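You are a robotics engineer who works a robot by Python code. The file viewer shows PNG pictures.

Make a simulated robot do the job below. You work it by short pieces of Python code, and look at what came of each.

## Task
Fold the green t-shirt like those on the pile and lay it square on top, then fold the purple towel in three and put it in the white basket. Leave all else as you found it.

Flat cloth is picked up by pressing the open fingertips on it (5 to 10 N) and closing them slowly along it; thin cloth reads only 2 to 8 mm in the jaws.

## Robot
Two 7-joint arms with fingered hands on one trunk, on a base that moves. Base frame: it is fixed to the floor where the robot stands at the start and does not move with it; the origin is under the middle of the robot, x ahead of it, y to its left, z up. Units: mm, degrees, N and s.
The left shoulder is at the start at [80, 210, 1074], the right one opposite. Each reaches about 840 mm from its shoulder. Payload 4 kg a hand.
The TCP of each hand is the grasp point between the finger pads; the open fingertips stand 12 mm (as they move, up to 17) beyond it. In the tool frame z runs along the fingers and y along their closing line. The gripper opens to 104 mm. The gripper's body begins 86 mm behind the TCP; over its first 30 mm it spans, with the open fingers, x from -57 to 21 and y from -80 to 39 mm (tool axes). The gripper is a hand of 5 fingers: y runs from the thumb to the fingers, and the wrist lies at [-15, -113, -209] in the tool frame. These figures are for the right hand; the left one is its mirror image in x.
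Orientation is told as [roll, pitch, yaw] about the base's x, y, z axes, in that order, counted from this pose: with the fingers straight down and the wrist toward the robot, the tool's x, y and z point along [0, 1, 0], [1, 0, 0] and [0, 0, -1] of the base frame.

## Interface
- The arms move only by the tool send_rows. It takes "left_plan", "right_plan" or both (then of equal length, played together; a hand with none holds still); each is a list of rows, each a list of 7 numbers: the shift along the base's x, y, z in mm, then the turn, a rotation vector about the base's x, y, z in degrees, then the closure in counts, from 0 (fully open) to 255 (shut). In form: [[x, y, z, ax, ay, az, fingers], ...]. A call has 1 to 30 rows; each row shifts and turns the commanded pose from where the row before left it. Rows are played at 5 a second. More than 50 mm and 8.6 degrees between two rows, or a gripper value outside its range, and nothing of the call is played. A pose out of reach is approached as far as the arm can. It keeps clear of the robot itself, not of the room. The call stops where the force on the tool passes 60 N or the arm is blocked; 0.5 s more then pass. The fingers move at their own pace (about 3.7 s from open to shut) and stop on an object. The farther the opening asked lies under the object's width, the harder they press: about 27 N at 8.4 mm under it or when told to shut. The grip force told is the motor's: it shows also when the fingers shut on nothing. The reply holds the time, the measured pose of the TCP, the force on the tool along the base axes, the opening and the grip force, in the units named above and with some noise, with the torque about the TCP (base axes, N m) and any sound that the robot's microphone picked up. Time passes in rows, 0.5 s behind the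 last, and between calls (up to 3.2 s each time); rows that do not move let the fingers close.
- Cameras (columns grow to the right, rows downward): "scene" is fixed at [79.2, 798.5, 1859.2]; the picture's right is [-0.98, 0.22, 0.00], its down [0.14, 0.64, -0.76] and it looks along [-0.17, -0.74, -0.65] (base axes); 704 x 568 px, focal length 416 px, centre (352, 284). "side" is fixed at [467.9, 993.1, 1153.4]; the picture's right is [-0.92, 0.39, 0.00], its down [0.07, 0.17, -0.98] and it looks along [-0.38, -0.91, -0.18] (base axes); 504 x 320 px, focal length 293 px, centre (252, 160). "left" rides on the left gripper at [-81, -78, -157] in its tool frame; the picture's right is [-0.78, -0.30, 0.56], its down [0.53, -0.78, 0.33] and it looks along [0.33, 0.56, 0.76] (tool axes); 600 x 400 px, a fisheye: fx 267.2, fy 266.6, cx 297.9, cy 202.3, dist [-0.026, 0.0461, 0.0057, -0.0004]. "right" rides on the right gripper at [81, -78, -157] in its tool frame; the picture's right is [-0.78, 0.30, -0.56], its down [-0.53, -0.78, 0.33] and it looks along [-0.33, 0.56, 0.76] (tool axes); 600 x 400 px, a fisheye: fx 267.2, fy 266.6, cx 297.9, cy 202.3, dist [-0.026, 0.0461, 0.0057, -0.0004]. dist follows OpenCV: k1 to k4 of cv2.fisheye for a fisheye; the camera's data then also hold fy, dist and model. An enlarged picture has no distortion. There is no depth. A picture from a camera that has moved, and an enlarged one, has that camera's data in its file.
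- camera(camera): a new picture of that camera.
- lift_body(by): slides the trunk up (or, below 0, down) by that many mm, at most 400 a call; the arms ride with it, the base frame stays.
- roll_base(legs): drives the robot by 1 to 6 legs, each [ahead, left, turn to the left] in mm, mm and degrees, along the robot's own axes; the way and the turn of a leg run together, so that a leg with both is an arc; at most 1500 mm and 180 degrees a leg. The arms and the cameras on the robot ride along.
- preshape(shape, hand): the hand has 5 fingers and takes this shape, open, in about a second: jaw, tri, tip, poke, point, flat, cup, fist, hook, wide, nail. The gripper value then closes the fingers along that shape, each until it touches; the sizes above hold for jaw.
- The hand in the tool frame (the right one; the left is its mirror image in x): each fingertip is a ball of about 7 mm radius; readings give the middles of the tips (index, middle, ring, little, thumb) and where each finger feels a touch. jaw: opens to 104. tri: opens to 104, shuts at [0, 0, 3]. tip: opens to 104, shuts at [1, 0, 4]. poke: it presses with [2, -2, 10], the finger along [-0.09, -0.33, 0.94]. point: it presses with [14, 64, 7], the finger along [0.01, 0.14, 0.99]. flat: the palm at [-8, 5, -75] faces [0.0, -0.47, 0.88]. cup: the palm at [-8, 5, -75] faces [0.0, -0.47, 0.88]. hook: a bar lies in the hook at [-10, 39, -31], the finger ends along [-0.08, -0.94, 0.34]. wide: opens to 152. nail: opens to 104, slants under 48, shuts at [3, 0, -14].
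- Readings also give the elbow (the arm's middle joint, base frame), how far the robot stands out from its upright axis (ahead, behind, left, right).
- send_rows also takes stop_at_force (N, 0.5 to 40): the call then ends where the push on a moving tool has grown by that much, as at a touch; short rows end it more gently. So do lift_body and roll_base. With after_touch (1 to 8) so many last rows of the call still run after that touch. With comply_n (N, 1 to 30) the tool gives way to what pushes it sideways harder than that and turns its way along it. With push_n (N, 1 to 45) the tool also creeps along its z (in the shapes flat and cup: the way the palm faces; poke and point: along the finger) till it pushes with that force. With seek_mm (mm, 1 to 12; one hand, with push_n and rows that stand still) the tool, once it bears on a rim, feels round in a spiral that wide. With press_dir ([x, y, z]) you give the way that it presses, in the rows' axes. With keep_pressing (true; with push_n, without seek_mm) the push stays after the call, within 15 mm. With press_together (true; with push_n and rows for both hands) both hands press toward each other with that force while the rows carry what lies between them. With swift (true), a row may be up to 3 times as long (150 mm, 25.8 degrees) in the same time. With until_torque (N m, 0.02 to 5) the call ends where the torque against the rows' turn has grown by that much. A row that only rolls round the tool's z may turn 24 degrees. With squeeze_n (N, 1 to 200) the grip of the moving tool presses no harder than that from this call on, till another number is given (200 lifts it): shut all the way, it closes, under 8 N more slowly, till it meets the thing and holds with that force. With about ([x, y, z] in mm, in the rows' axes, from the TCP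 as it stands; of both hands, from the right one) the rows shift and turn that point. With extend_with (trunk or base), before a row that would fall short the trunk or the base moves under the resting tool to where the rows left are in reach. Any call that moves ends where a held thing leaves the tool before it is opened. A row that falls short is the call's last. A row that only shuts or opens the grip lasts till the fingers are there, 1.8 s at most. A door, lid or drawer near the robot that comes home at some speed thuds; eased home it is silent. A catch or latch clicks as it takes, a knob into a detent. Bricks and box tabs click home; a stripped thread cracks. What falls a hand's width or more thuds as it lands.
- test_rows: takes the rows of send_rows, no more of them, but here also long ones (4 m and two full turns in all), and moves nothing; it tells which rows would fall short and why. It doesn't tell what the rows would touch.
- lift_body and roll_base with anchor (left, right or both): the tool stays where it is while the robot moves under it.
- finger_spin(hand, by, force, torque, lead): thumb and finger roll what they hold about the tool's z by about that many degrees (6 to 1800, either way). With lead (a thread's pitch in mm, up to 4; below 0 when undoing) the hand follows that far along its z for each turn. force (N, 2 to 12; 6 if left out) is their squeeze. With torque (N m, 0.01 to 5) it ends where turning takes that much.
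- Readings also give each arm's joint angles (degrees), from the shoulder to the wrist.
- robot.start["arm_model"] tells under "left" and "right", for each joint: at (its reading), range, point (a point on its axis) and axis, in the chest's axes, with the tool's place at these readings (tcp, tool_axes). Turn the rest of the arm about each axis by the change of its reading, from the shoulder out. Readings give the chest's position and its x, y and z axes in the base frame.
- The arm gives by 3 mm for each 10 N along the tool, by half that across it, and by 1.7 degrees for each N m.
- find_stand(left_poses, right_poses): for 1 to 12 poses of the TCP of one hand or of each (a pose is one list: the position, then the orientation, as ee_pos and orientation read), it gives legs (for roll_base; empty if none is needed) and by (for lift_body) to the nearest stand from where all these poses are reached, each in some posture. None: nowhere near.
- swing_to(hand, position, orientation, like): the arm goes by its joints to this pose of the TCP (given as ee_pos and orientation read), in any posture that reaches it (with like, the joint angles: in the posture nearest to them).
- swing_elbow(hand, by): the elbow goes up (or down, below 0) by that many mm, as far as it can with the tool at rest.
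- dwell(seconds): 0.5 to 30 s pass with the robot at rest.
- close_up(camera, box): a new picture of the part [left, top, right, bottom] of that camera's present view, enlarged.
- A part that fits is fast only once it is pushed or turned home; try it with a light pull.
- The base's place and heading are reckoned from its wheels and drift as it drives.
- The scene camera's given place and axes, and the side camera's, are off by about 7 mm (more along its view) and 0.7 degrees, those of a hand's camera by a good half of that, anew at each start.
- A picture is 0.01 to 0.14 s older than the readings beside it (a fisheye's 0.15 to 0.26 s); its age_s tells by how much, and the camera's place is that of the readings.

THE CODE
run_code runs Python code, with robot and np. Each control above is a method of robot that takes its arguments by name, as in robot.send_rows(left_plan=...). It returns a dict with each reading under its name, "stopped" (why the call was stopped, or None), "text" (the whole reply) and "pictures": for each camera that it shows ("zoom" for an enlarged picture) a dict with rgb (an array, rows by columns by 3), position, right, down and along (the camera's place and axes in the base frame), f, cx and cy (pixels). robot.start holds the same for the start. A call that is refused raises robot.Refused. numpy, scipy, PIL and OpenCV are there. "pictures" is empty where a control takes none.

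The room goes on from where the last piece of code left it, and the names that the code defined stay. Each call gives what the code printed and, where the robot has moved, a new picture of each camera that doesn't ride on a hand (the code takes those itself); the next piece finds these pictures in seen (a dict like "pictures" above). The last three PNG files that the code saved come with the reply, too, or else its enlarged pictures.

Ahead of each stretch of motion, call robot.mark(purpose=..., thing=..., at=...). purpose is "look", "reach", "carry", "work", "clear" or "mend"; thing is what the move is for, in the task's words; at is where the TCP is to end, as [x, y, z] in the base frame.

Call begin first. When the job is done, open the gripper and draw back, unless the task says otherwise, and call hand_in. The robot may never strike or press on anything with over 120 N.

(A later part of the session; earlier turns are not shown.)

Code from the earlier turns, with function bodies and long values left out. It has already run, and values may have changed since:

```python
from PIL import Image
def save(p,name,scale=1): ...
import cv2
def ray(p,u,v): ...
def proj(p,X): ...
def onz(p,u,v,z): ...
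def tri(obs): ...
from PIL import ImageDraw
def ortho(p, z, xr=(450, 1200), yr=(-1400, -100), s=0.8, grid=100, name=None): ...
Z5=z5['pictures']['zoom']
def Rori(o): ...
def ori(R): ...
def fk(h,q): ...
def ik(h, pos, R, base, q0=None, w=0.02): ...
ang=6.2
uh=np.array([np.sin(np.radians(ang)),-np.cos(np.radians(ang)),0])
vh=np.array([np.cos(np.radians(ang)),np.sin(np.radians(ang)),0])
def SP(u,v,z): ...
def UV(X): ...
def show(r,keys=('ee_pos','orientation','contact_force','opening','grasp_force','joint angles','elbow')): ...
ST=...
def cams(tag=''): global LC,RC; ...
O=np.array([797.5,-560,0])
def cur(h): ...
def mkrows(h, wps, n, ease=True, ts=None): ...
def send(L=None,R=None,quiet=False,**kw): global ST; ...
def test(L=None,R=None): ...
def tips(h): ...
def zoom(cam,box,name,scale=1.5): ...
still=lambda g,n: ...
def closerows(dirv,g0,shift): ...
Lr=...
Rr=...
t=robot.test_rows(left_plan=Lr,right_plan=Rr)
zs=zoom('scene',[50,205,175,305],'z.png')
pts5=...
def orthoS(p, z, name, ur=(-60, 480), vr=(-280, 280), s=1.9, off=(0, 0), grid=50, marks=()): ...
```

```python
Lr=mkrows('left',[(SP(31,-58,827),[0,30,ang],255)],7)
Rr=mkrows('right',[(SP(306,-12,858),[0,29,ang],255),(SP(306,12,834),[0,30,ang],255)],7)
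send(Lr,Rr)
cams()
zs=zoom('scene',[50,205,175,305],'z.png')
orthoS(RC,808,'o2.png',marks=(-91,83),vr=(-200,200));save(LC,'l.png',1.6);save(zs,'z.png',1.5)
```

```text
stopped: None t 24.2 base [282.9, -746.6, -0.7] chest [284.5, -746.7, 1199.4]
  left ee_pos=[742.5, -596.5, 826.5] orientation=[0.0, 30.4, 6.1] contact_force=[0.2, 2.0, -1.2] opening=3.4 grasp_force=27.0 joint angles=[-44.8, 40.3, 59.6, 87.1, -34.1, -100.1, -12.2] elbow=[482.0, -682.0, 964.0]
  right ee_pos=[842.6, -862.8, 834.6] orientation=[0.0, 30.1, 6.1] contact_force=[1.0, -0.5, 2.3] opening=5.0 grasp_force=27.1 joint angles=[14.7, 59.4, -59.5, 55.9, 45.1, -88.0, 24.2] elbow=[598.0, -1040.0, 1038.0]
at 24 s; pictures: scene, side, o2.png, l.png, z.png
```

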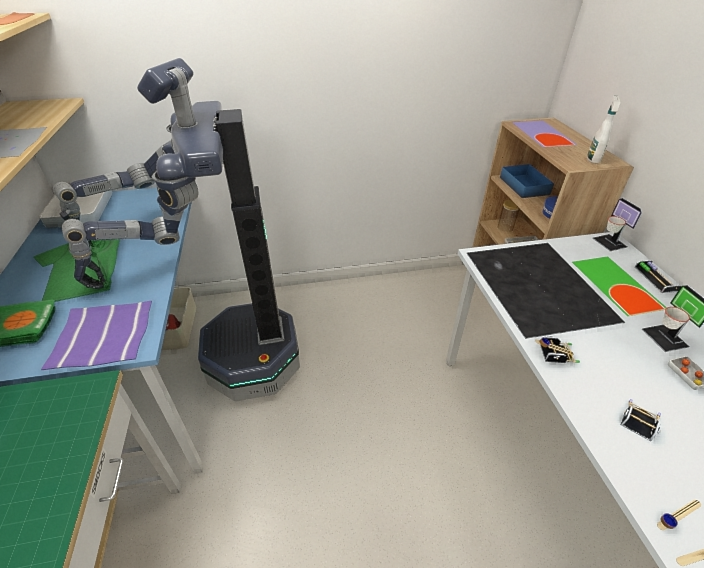

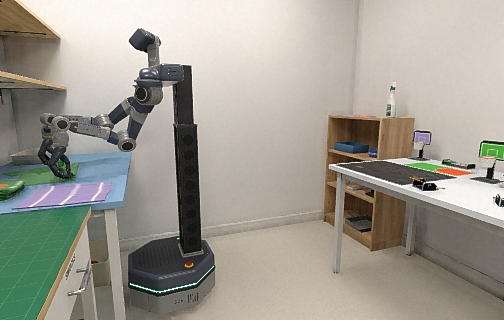

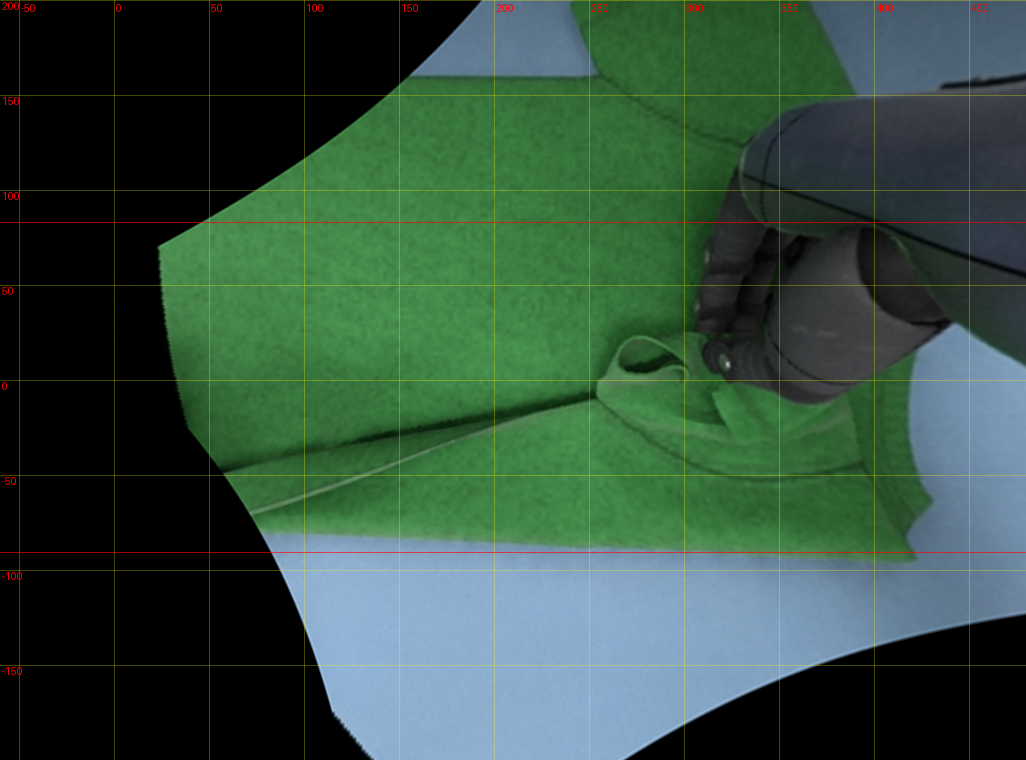

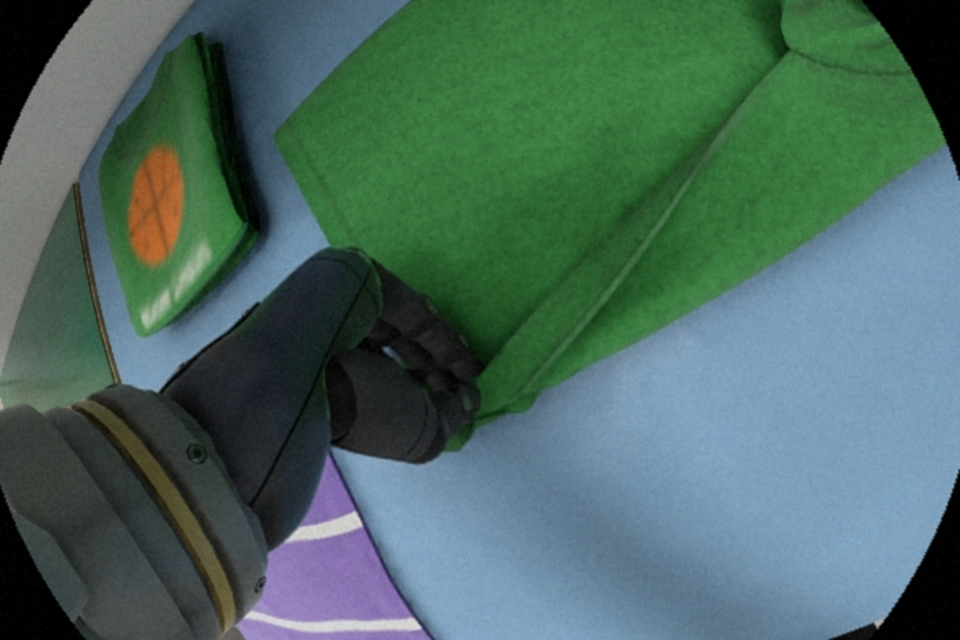

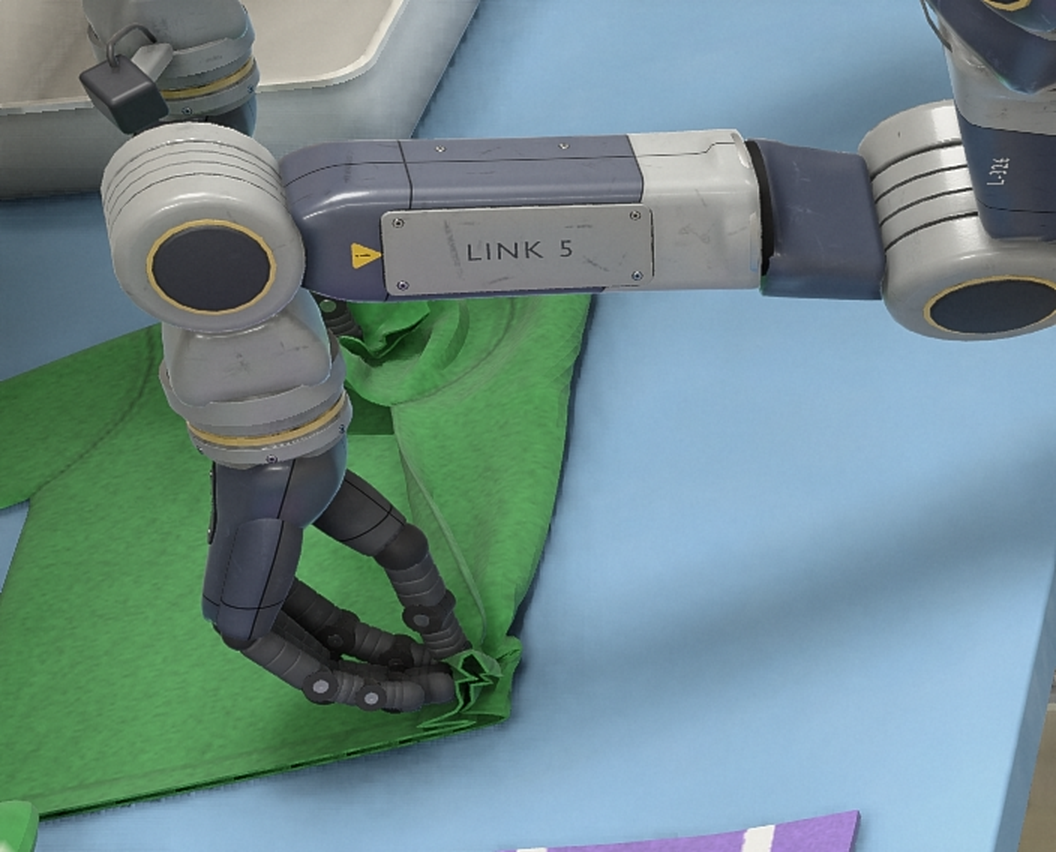

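```python
robot.mark(purpose='clear',thing='green t-shirt, near side',at=list(SP(306,85,850)))
def withgrip(rows,gs):
    for r_,g in zip(rows,gs): r_[6]=int(g)
    return rows
n=14
Lr=mkrows('left',[(SP(31,-57,830),[0,27,ang],190),(SP(31,-30,829),[0,15,ang],190),(SP(31,10,829),[0,8,ang],190),(SP(31,35,848),[0,4,ang],190)],n,ease=False,ts=[.25,.5,.8,1])
Rr=mkrows('right',[(SP(306,13,838),[0,27,ang],190),(SP(306,40,835),[0,15,ang],190),(SP(306,80,833),[0,8,ang],190),(SP(306,105,850),[0,4,ang],190)],n,ease=False,ts=[.25,.5,.8,1])
withgrip(Lr,[190]*n);withgrip(Rr,[190]*n)
send(Lr,Rr)
cams()
zs=zoom('scene',[40,205,165,305],'z.png')
```

```text
stopped: None t 27.5 base [282.9, -746.6, -0.7] chest [284.7, -746.6, 1199.4]
  left ee_pos=[836.3, -586.8, 848.3] orientation=[0.0, 3.9, 6.1] contact_force=[-2.3, 0.7, -0.7] opening=27.1 grasp_force=0.0 joint angles=[-46.2, 37.5, 58.6, 90.1, -26.9, -75.9, -11.0] elbow=[470.0, -676.0, 955.0]
  right ee_pos=[935.1, -852.7, 850.0] orientation=[0.0, 4.3, 6.4] contact_force=[-0.1, 0.5, -0.4] opening=27.3 grasp_force=0.1 joint angles=[16.5, 57.6, -60.5, 59.3, 32.7, -65.2, 27.9] elbow=[591.0, -1047.0, 1030.0]
at 28 s; pictures: scene, side, l.png, r.png, z.png
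```

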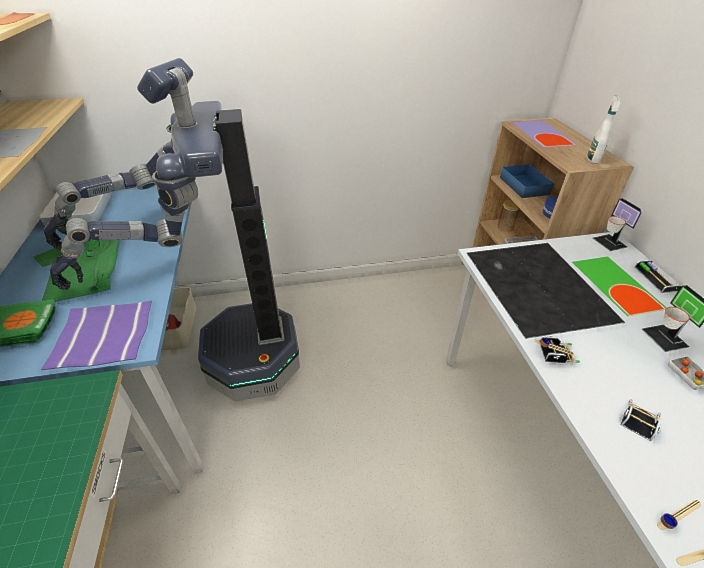

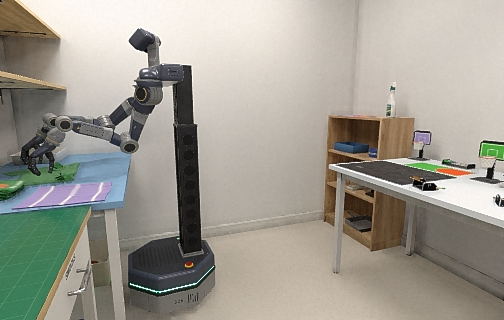

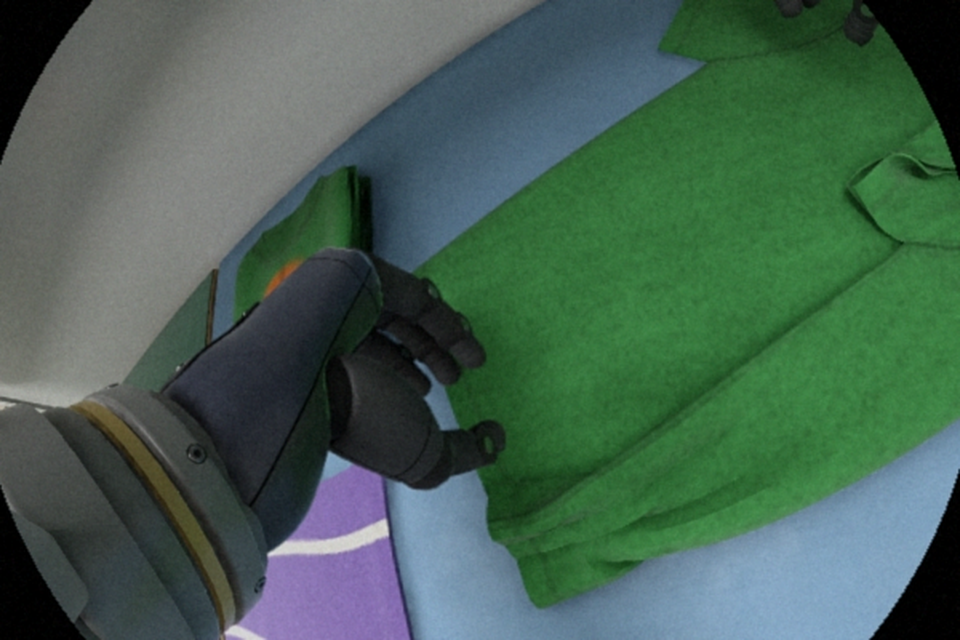

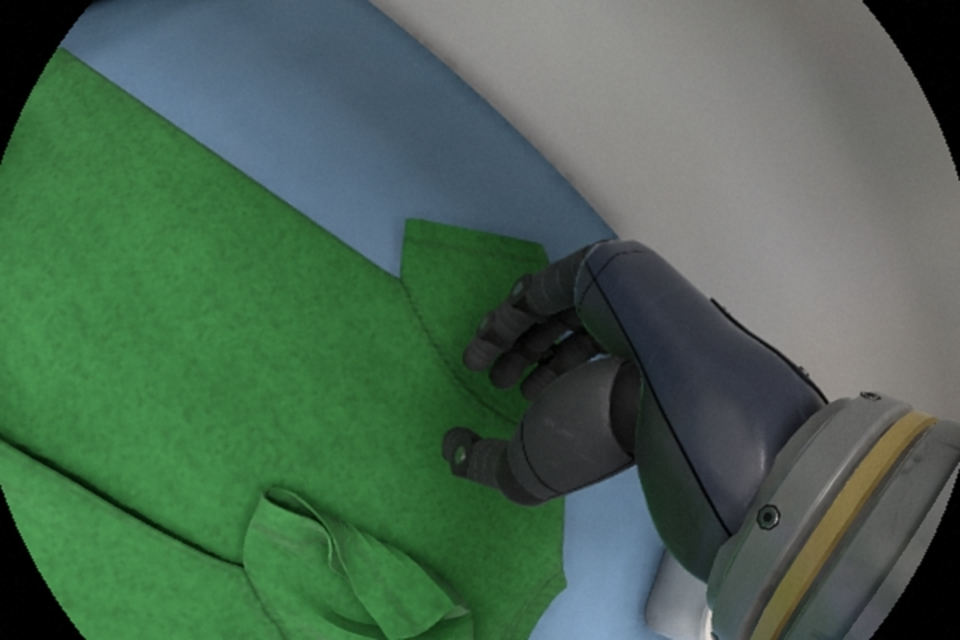

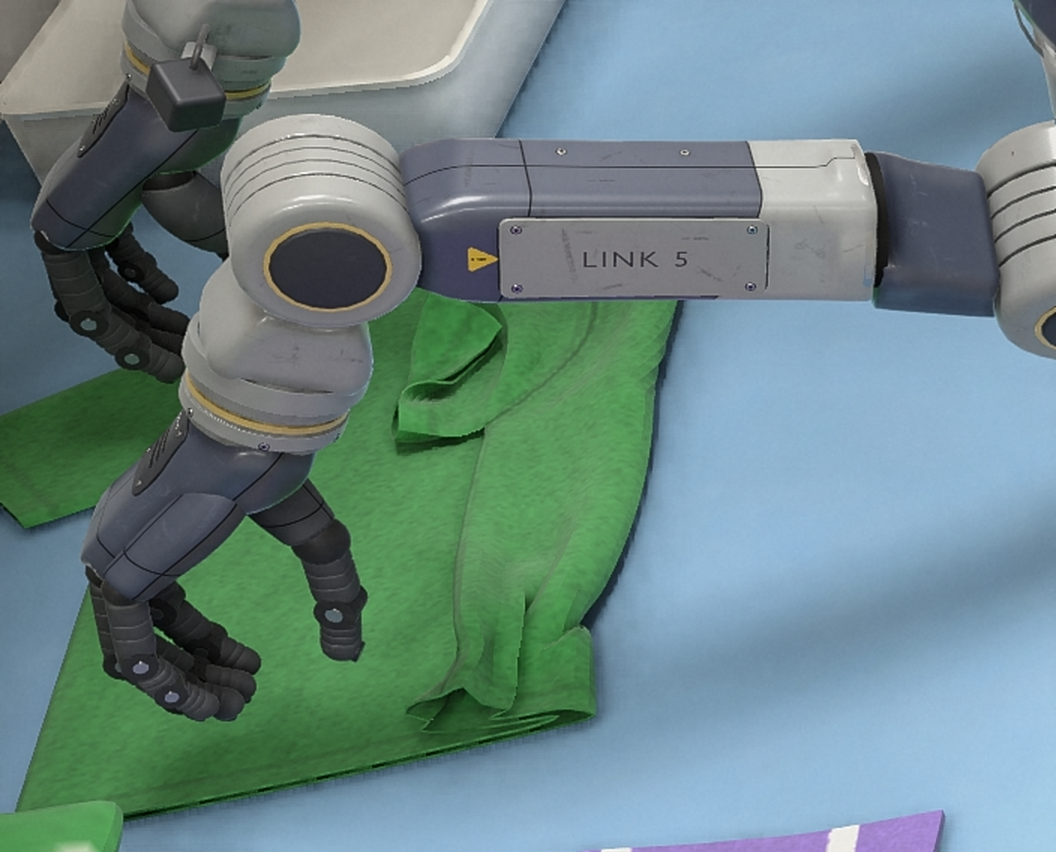

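```python
orthoS(LC,808,'o1.png',marks=(-91,83),vr=(-200,280));orthoS(RC,806,'o2.png',marks=(-91,83),vr=(-200,280))
zs=zoom('scene',[65,260,125,305],'z.png')
```

```text
at 28 s; pictures: o1.png, o2.png, z.png
```

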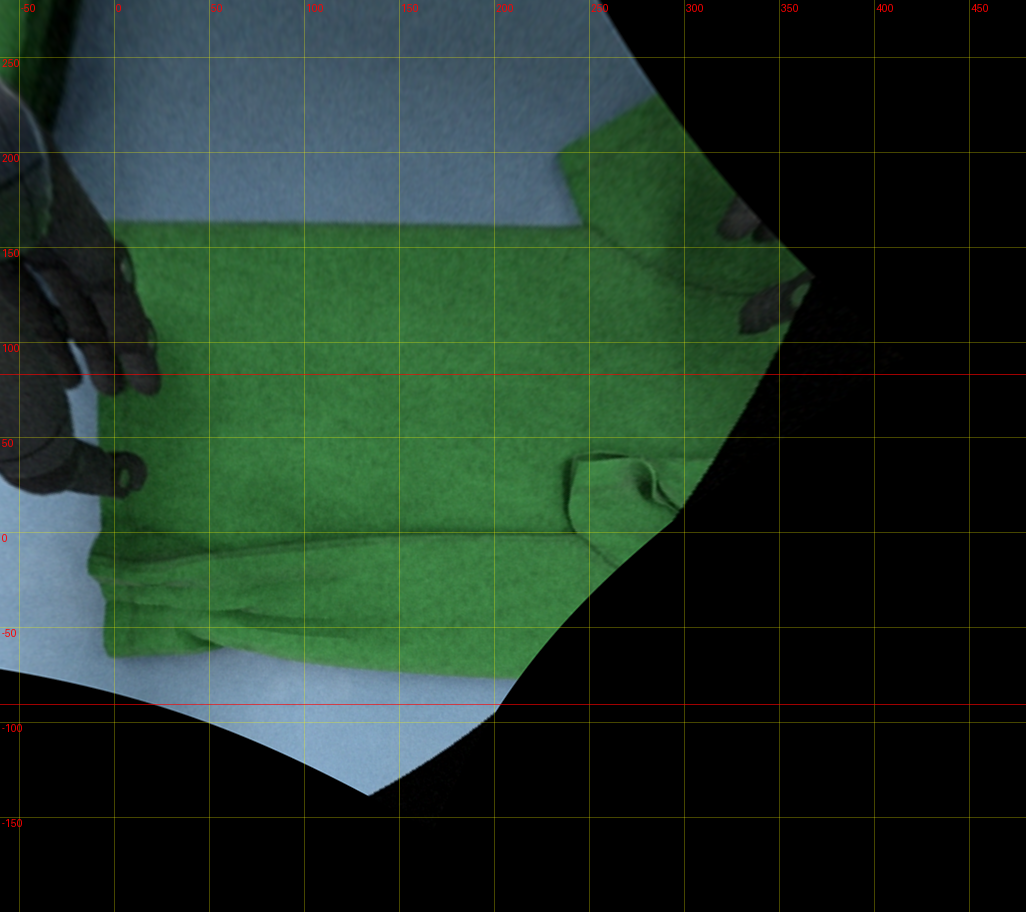

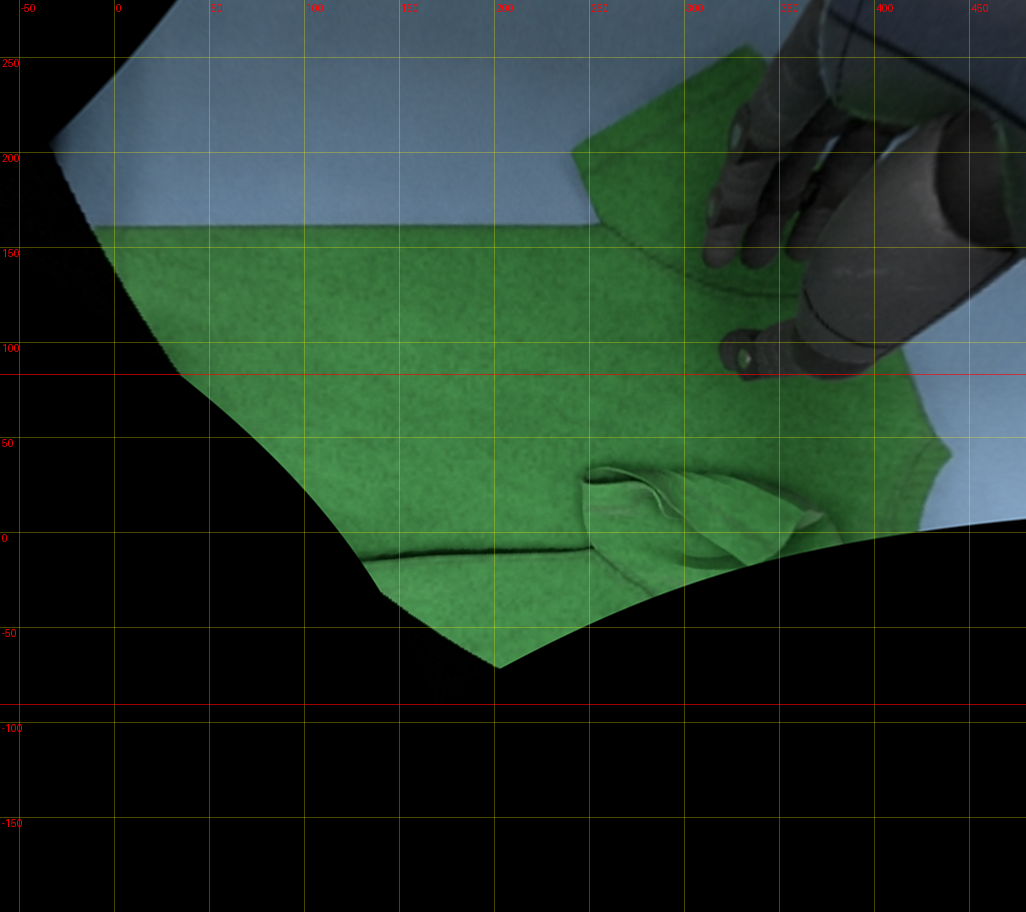

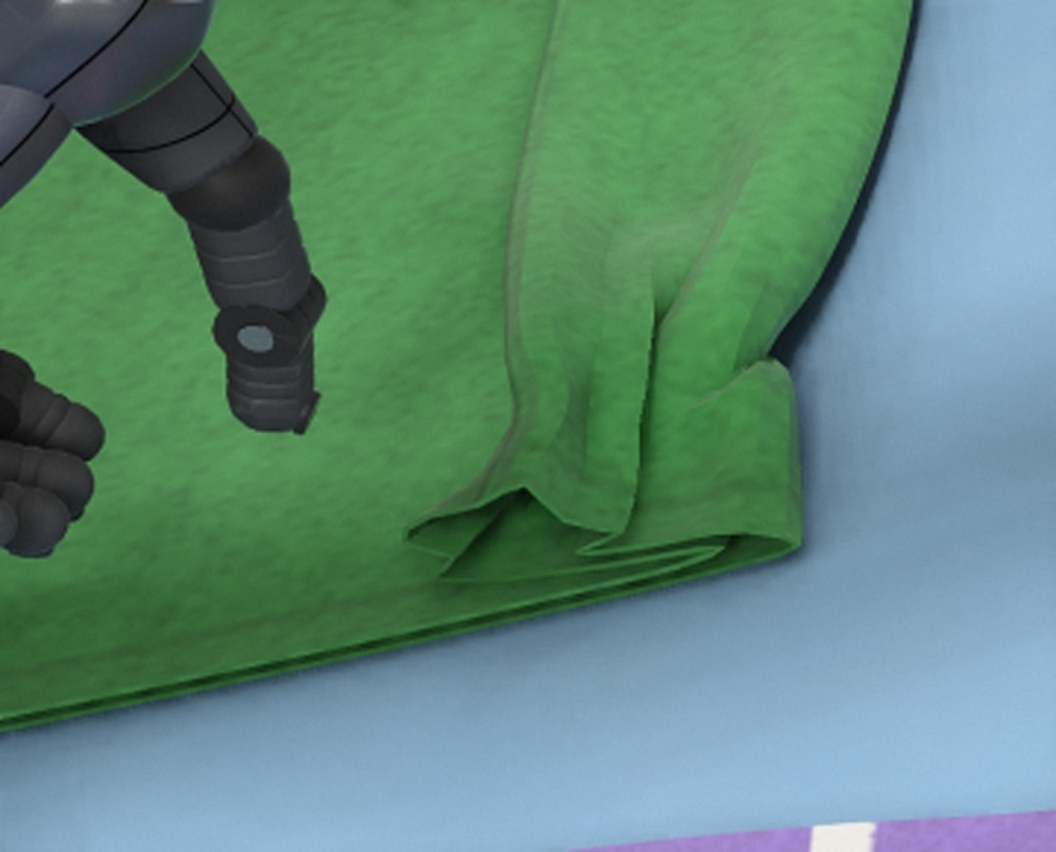

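```python
robot.mark(purpose='reach',thing='green t-shirt, far hem corner and far sleeve',at=list(SP(308,215,813)))
Lr=mkrows('left',[(SP(33,110,850),[0,1,ang],188),(SP(34,138,835),[0,0,ang],188),(SP(34,138,817),[0,0,ang],188)],9)
Rr=mkrows('right',[(SP(307,185,850),[0,1,ang],188),(SP(308,215,835),[0,0,ang],188),(SP(308,215,817),[0,0,ang],188)],9)
withgrip(Lr,[190]*9);withgrip(Rr,[190]*9)
t=robot.test_rows(left_plan=Lr,right_plan=Rr);print(t['text'][:600])
if 'every row is in reach' in t['text']:
    send(Lr,Rr)
    send(still(190,5),still(190,5),push_n=7)
cams()
zs=zoom('scene',[20,225,110,305],'z.png')
```

```text
right hand would fall short: row 9 (row 9: joint 4 at its end (1 is at the shoulder); short by 12.0 mm and 0.0 degrees; the last pose is in reach with the trunk moved by -50.0 mm; with extend_with the robot looks for a place from which the rows are in reach)
left fingertips at the last pose, as now bent (base frame): [[959.0, -583.0, 813.0], [957.0, -566.0, 813.0], [955.0, -549.0, 817.0], [955.0, -534.0, 829.0], [917.0, -581.0, 814.0]]
right fingertips at the last pose, as now bent (base frame): [[1064.0, -835.0, 813.0], [1065.0, -852.0, 813.0], [1068.0, -869.0, 817.0], [1070.0, -882.0, 829.0]
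at 28 s; pictures: scene, side, l.png, r.png, z.png
```

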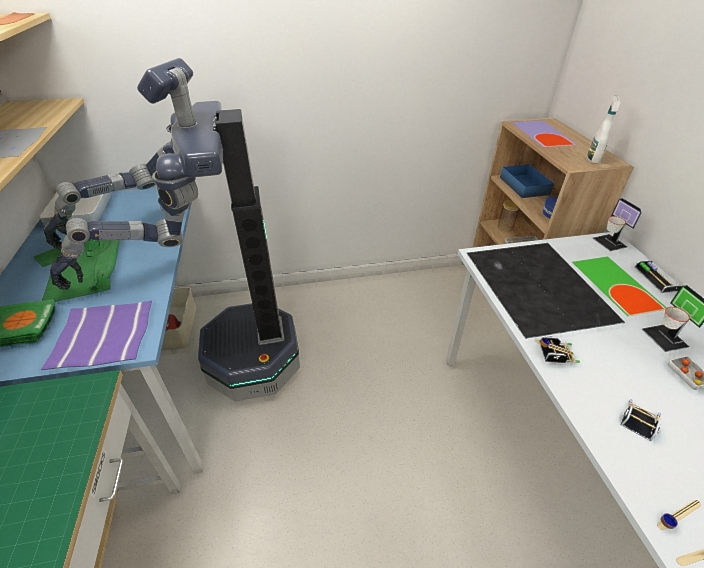

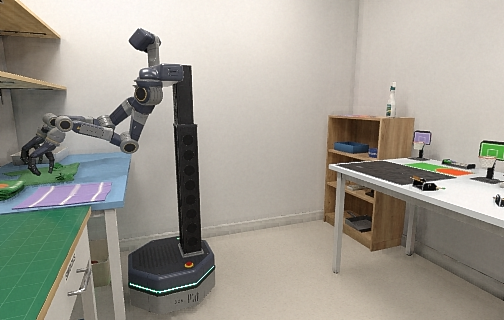

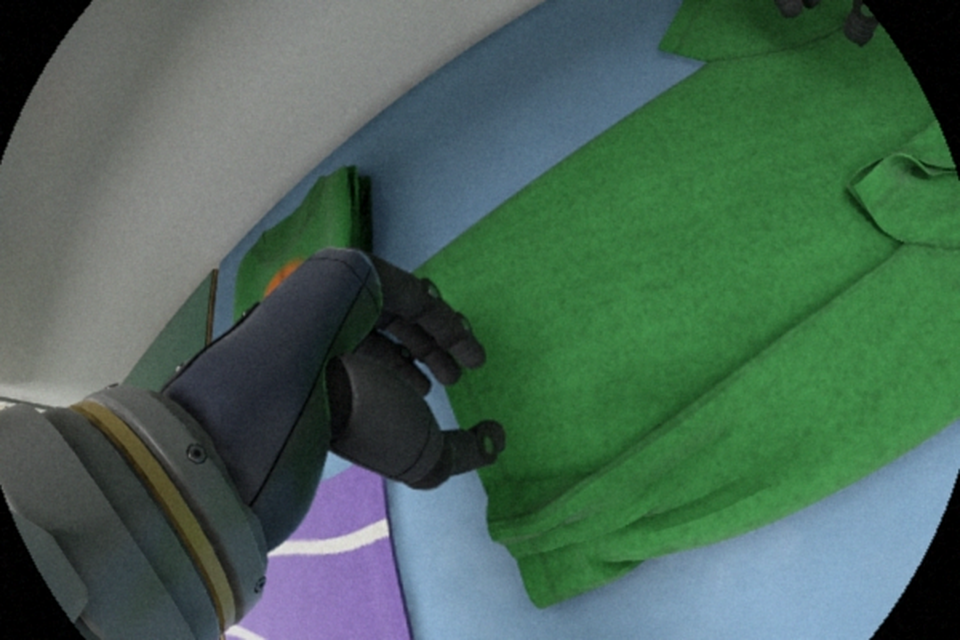

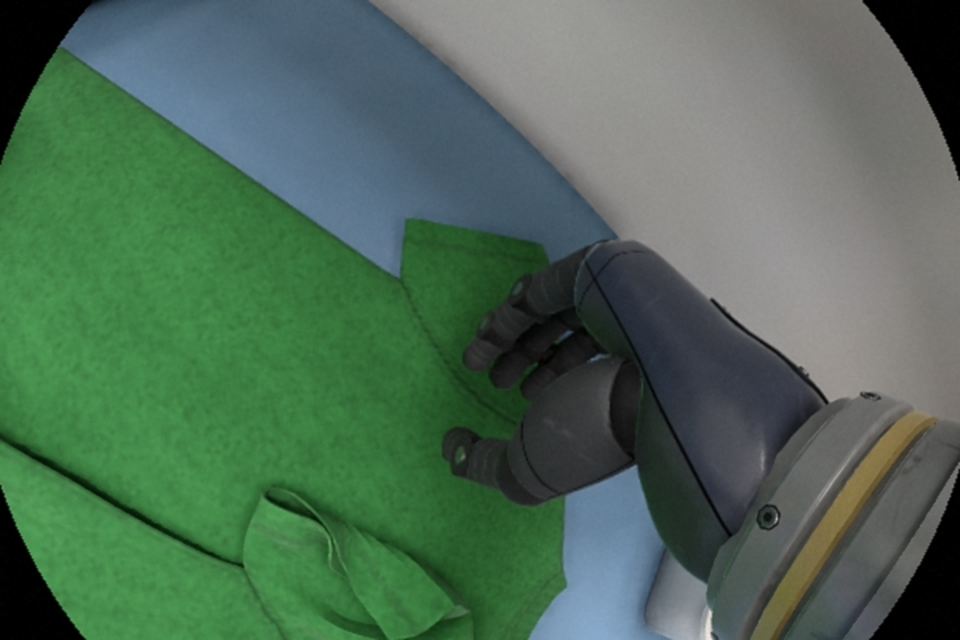

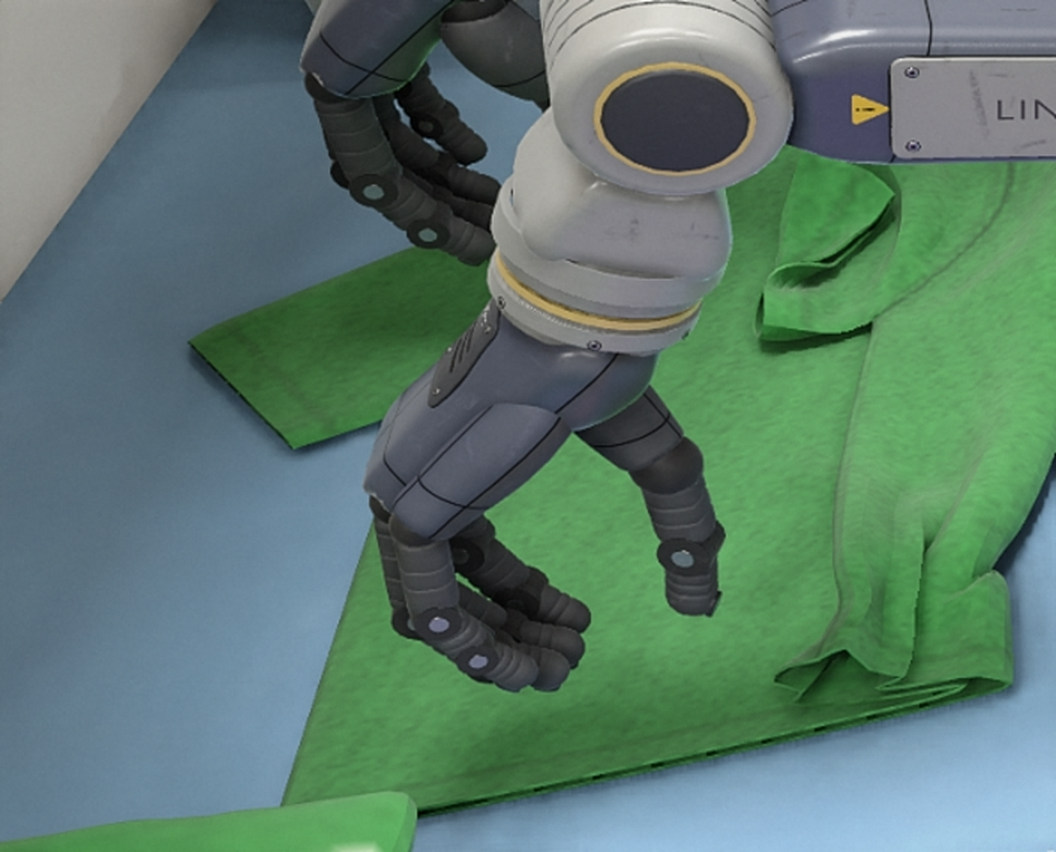

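```python
ST=robot.roll_base(legs=[[50,0,0]]);show(ST)
cams()
orthoS(LC,806,'o1.png',marks=(-91,83),vr=(-200,280));orthoS(RC,806,'o2.png',marks=(-91,83),vr=(-200,280))
```

```text
stopped: None t 29.1 base [332.9, -745.9, -0.4] chest [335.4, -747.2, 1199.4]
  left ee_pos=[886.5, -587.7, 848.2] orientation=[0.0, 3.9, 6.1] contact_force=[-1.9, -1.4, 0.0] opening=27.1 grasp_force=0.1 joint angles=[-46.3, 37.4, 58.7, 90.2, -26.8, -75.9, -11.0] elbow=[520.0, -676.0, 955.0]
  right ee_pos=[985.3, -853.3, 850.1] orientation=[0.0, 4.2, 6.4] contact_force=[0.6, 0.2, 1.0] opening=27.3 grasp_force=0.1 joint angles=[16.6, 57.5, -60.5, 59.5, 32.7, -65.3, 27.9] elbow=[641.0, -1048.0, 1030.0]
at 29 s; pictures: scene, side, r.png, o1.png, o2.png
```

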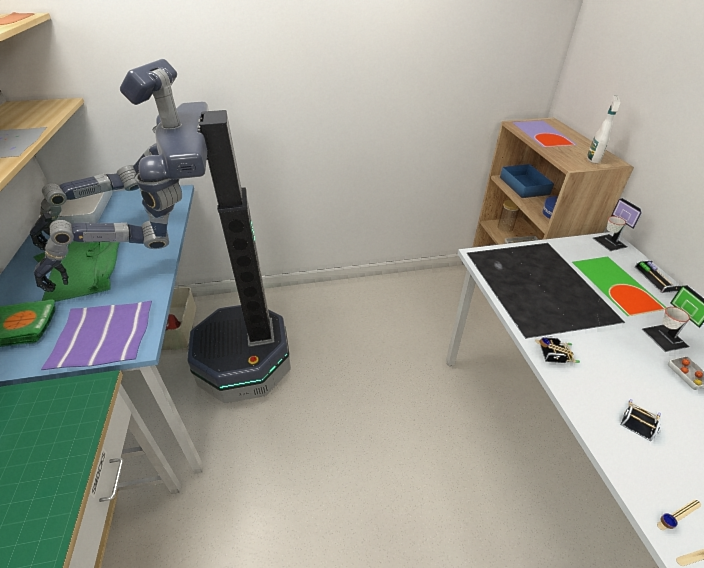

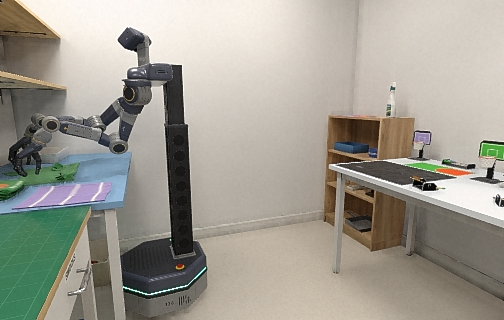

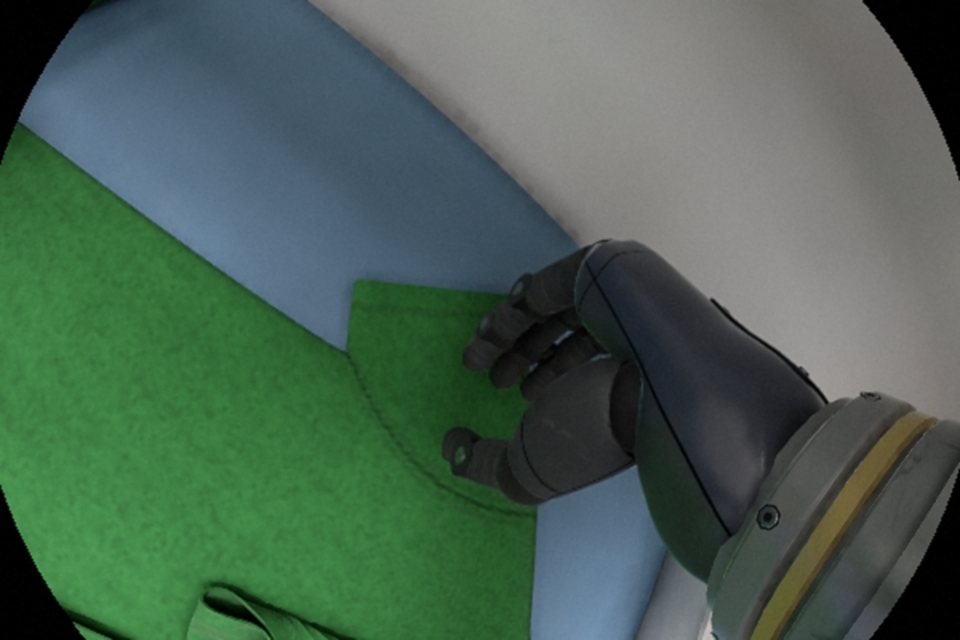

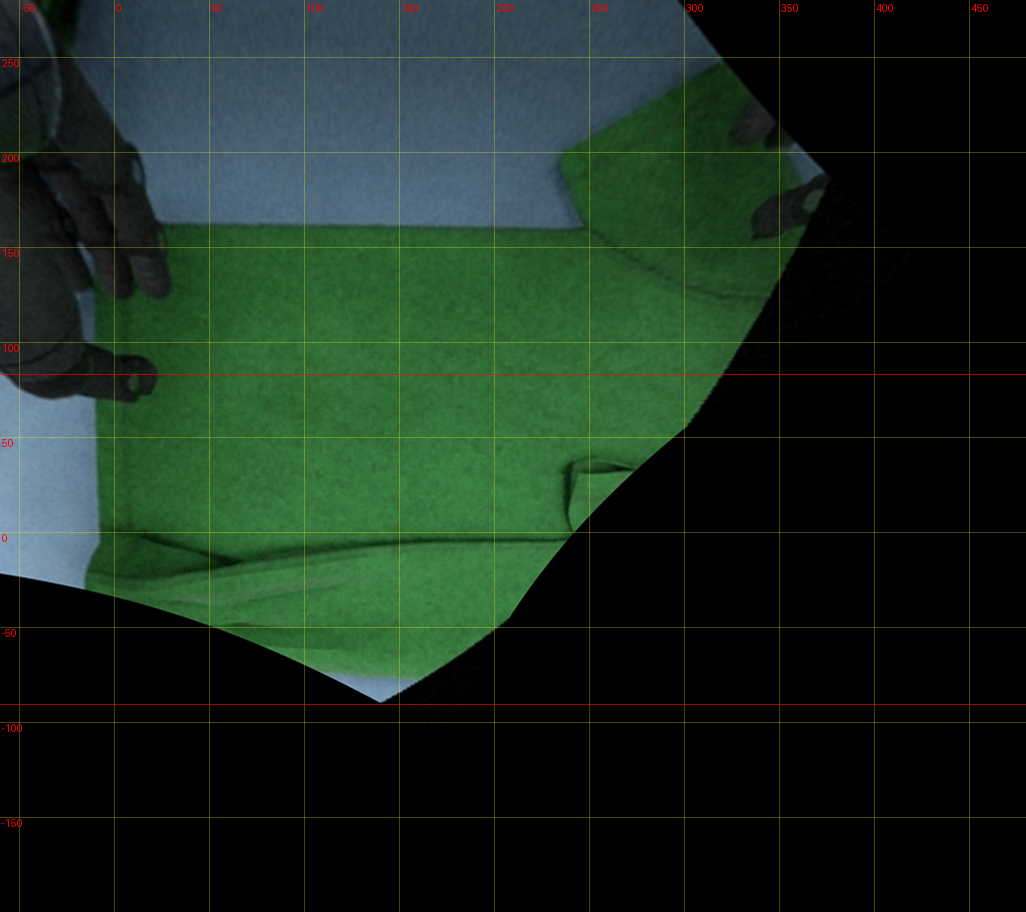

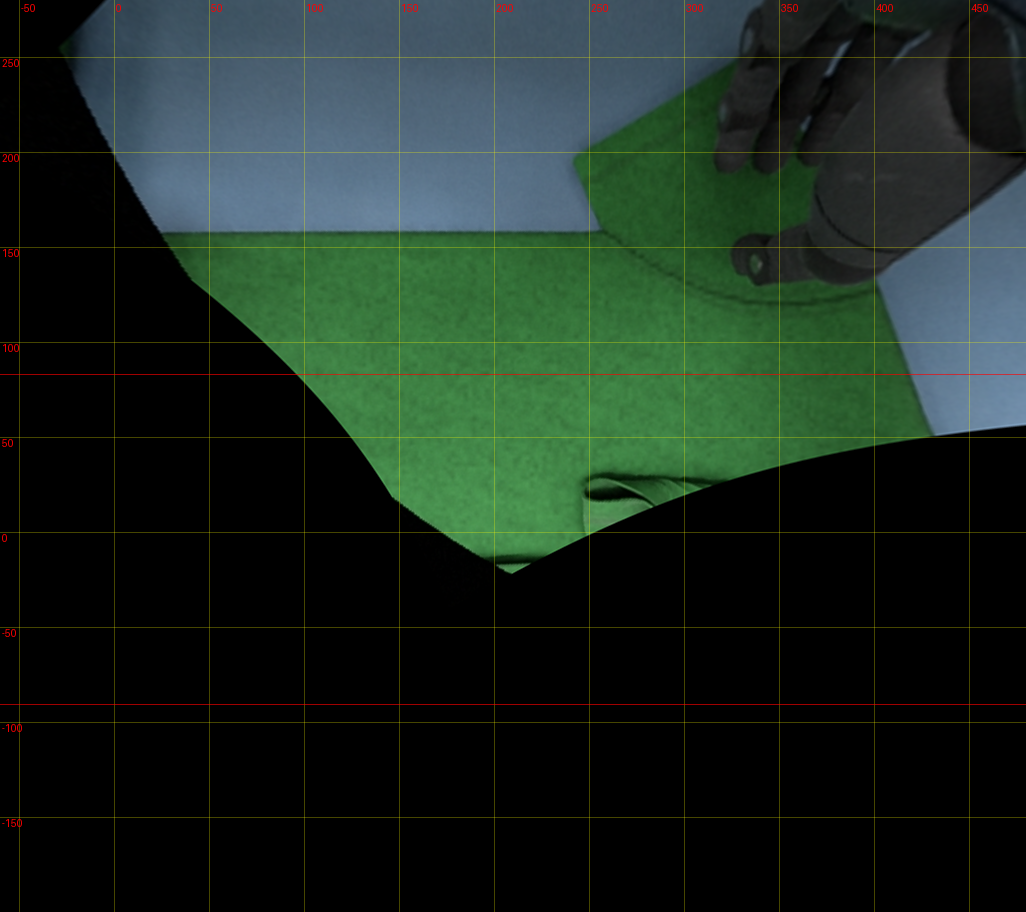

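```python
Lr=mkrows('left',[(SP(33,128,840),[0,1,ang],190),(SP(33,135,828),[0,0,ang],190),(SP(33,135,815),[0,0,ang],190)],8)
Rr=mkrows('right',[(SP(311,202,840),[0,1,ang],190),(SP(311,210,828),[0,0,ang],190),(SP(311,210,815),[0,0,ang],190)],8)
t=robot.test_rows(left_plan=Lr,right_plan=Rr);print(t['text'][:100])
if 'every row is in reach' in t['text']:
    send(Lr,Rr)
    send(still(190,5),still(190,5),push_n=7)
cams()
zs=zoom('scene',[20,225,110,305],'z.png')
```

```text
every row is in reach
left fingertips at the last pose, as now bent (base frame): [[957.0, -582.0, 8
stopped: None t 31.5 base [332.8, -745.9, -0.4] chest [335.2, -747.0, 1199.4]
  left ee_pos=[935.0, -578.0, 814.8] orientation=[0.0, 0.0, 6.0] contact_force=[-0.9, 2.8, 1.0] opening=27.1 grasp_force=0.0 joint angles=[-39.6, 38.5, 56.9, 78.0, -25.2, -63.2, -11.1] elbow=[539.0, -666.0, 958.0]
  right ee_pos=[1040.0, -846.0, 815.3] orientation=[-0.1, 0.0, 6.1] contact_force=[1.7, -0.2, 1.7] opening=27.3 grasp_force=0.0 joint angles=[7.5, 60.0, -57.7, 39.5, 32.8, -50.0, 24.3] elbow=[659.0, -1010.0, 1040.0]
stopped: None t 33.0 base [332.8, -745.9, -0.4] chest [333.1, -747.2, 1199.5]
  left ee_pos=[935.6, -578.3, 812.7] orientation=[0.0, -0.3, 6.1] contact_force=[-1.5, 1.6, 7.9] opening=27.1 grasp_force=0.0 joint angles=[-39.4, 38.4, 56.8, 77.3, -25.1, -62.3, -10.8] elbow=[539.0, -665.0, 958.0]
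  right ee_pos=[1040.5, -846.3, 814.0] orientation=[-0.1, -0.3, 6.1] contact_force=[1.9, -0.2, 8.7] opening=26.1 grasp_force=0.0 joint angles=[7.1, 60.0, -57.5, 38.5, 32.8, -49.1, 24.0] elbow=[659.0, -1009.0, 1040.0]
at 33 s; pictures: scene, side, l.png, r.png, z.png
```

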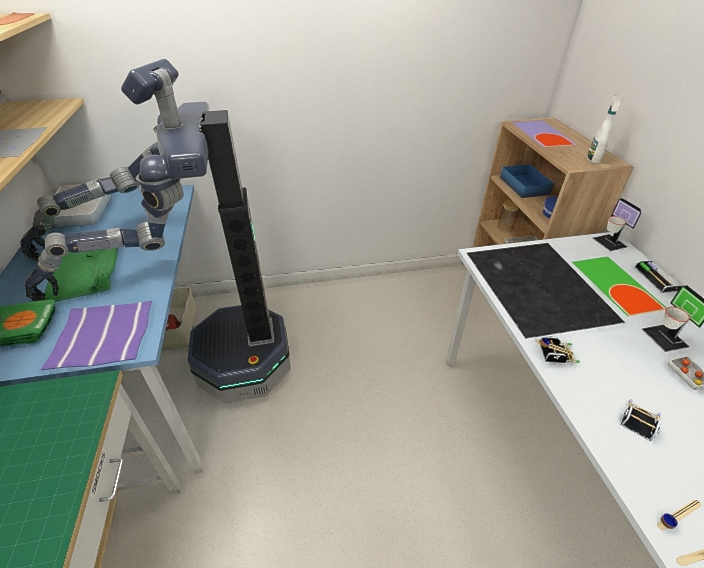

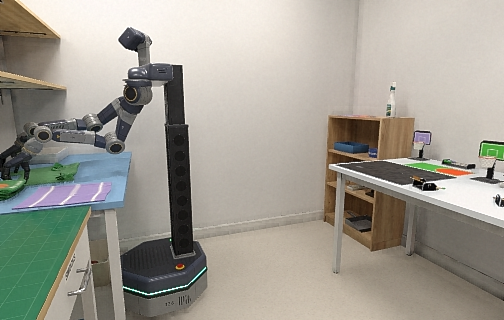

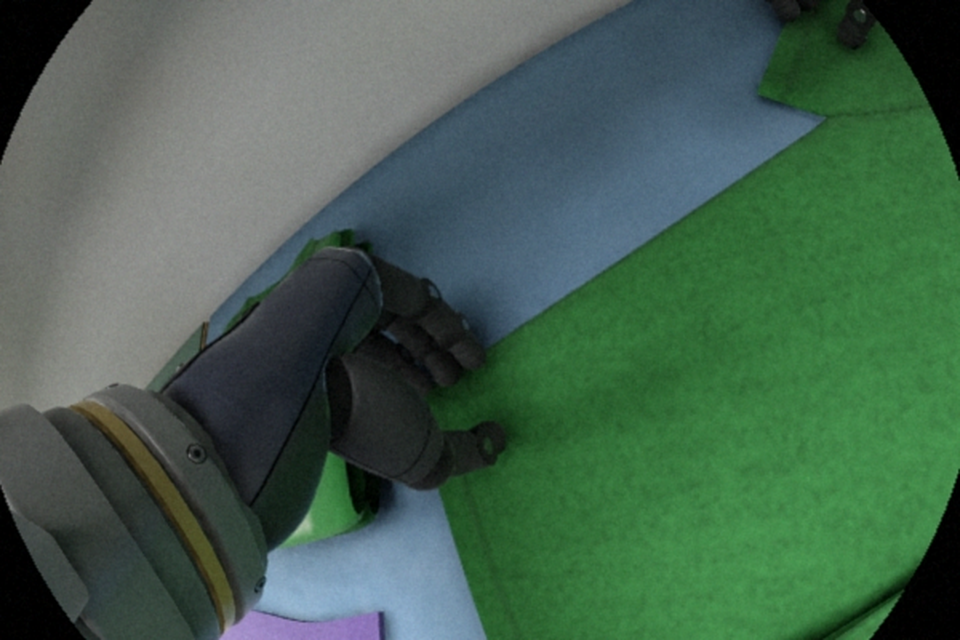

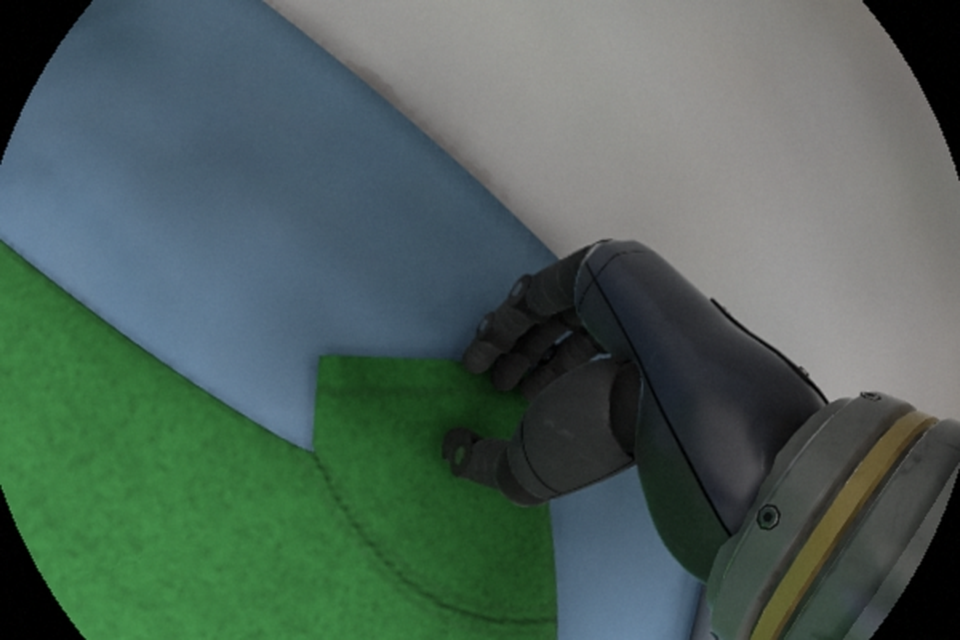

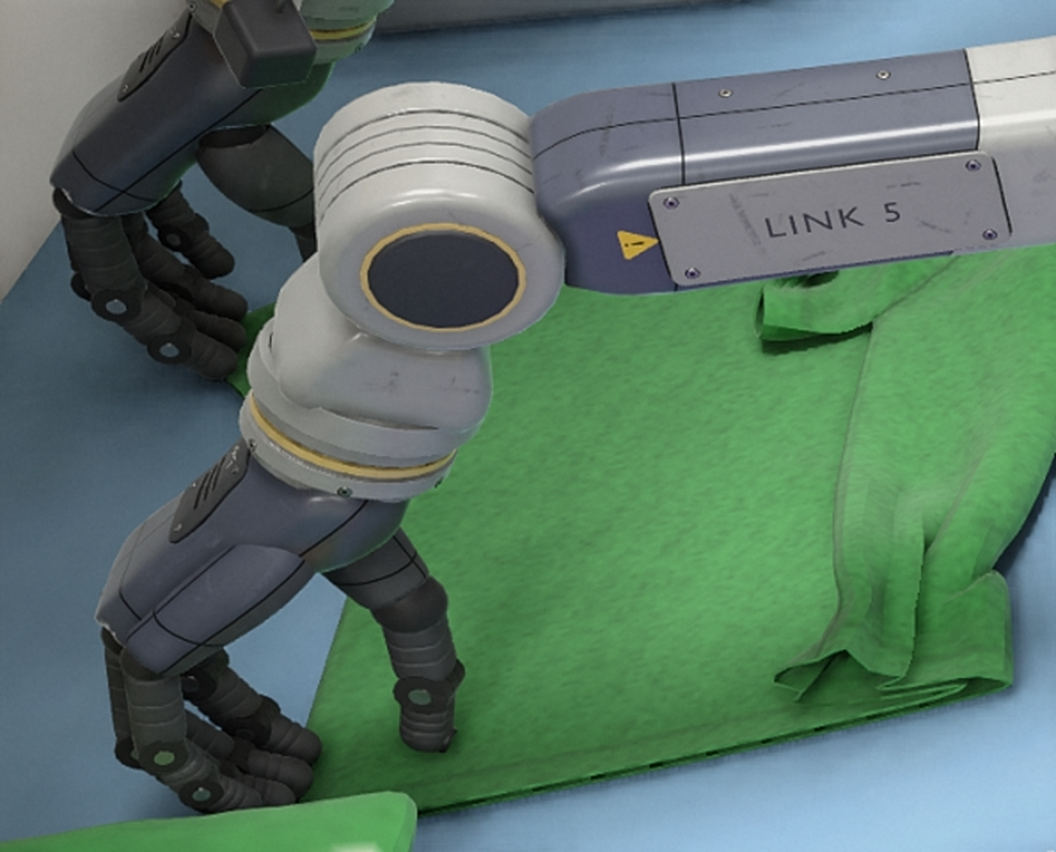

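```python
robot.mark(purpose='work',thing='green t-shirt, pinch the far side',at=list(SP(311,196,813)))
cr=closerows(-vh,190,14);print(cr)
send(cr,cr,push_n=7)
print(ST['left_fingertips'],ST['right_fingertips'])
cams()
zs=zoom('scene',[20,225,110,305],'z.png')
```

```text
[[-2.363453235103995, -0.2567531852633751, 0, 0, 0, 0, 199], [-2.62605915011555, -0.28528131695930564, 0, 0, 0, 0, 209], [-2.363453235103995, -0.2567531852633751, 0, 0, 0, 0, 218], [-3.2825739376444374, -0.35660164619913204, 0, 0, 0, 0, 255], [-3.2825739376444374, -0.35660164619913204, 0, 0, 0, 0, 255], [0, 0, 0, 0, 0, 0, 255], [0, 0, 0, 0, 0, 0, 255], [0, 0, 0, 0, 0, 0, 255]]
stopped: None t 35.1 base [332.7, -745.9, -0.4] chest [332.6, -747.6, 1199.5]
  left ee_pos=[922.1, -581.7, 812.6] orientation=[-0.2, -0.7, 6.1] contact_force=[1.1, -1.4, 8.3] opening=4.6 grasp_force=26.8 joint angles=[-42.1, 35.8, 57.5, 80.7, -23.8, -63.1, -9.8] elbow=[525.0, -663.0, 950.0]
  right ee_pos=[1026.2, -847.1, 813.8] orientation=[0.1, -0.5, 6.3] contact_force=[2.8, 1.1, 7.5] opening=3.8 grasp_force=26.8 joint angles=[9.9, 57.6, -58.3, 44.6, 30.6, -51.2, 25.9] elbow=[649.0, -1020.0, 1030.0]
[[-1.9, 11.4, 3.4], [12.2, 5.4, 1.5], [27.7, 3.9, 0.3], [42.2, 5.6, -11.3], [1.2, 1.3, -2.2]] [[1.8, 9.5, 4.5], [-11.3, 6.5, 2.7], [-27.8, 5.2, 1.2], [-43.1, 7.4, -11.9], [-2.7, 3.4, -2.3]]
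at 36 s; pictures: scene, side, l.png, r.png, z.png
```

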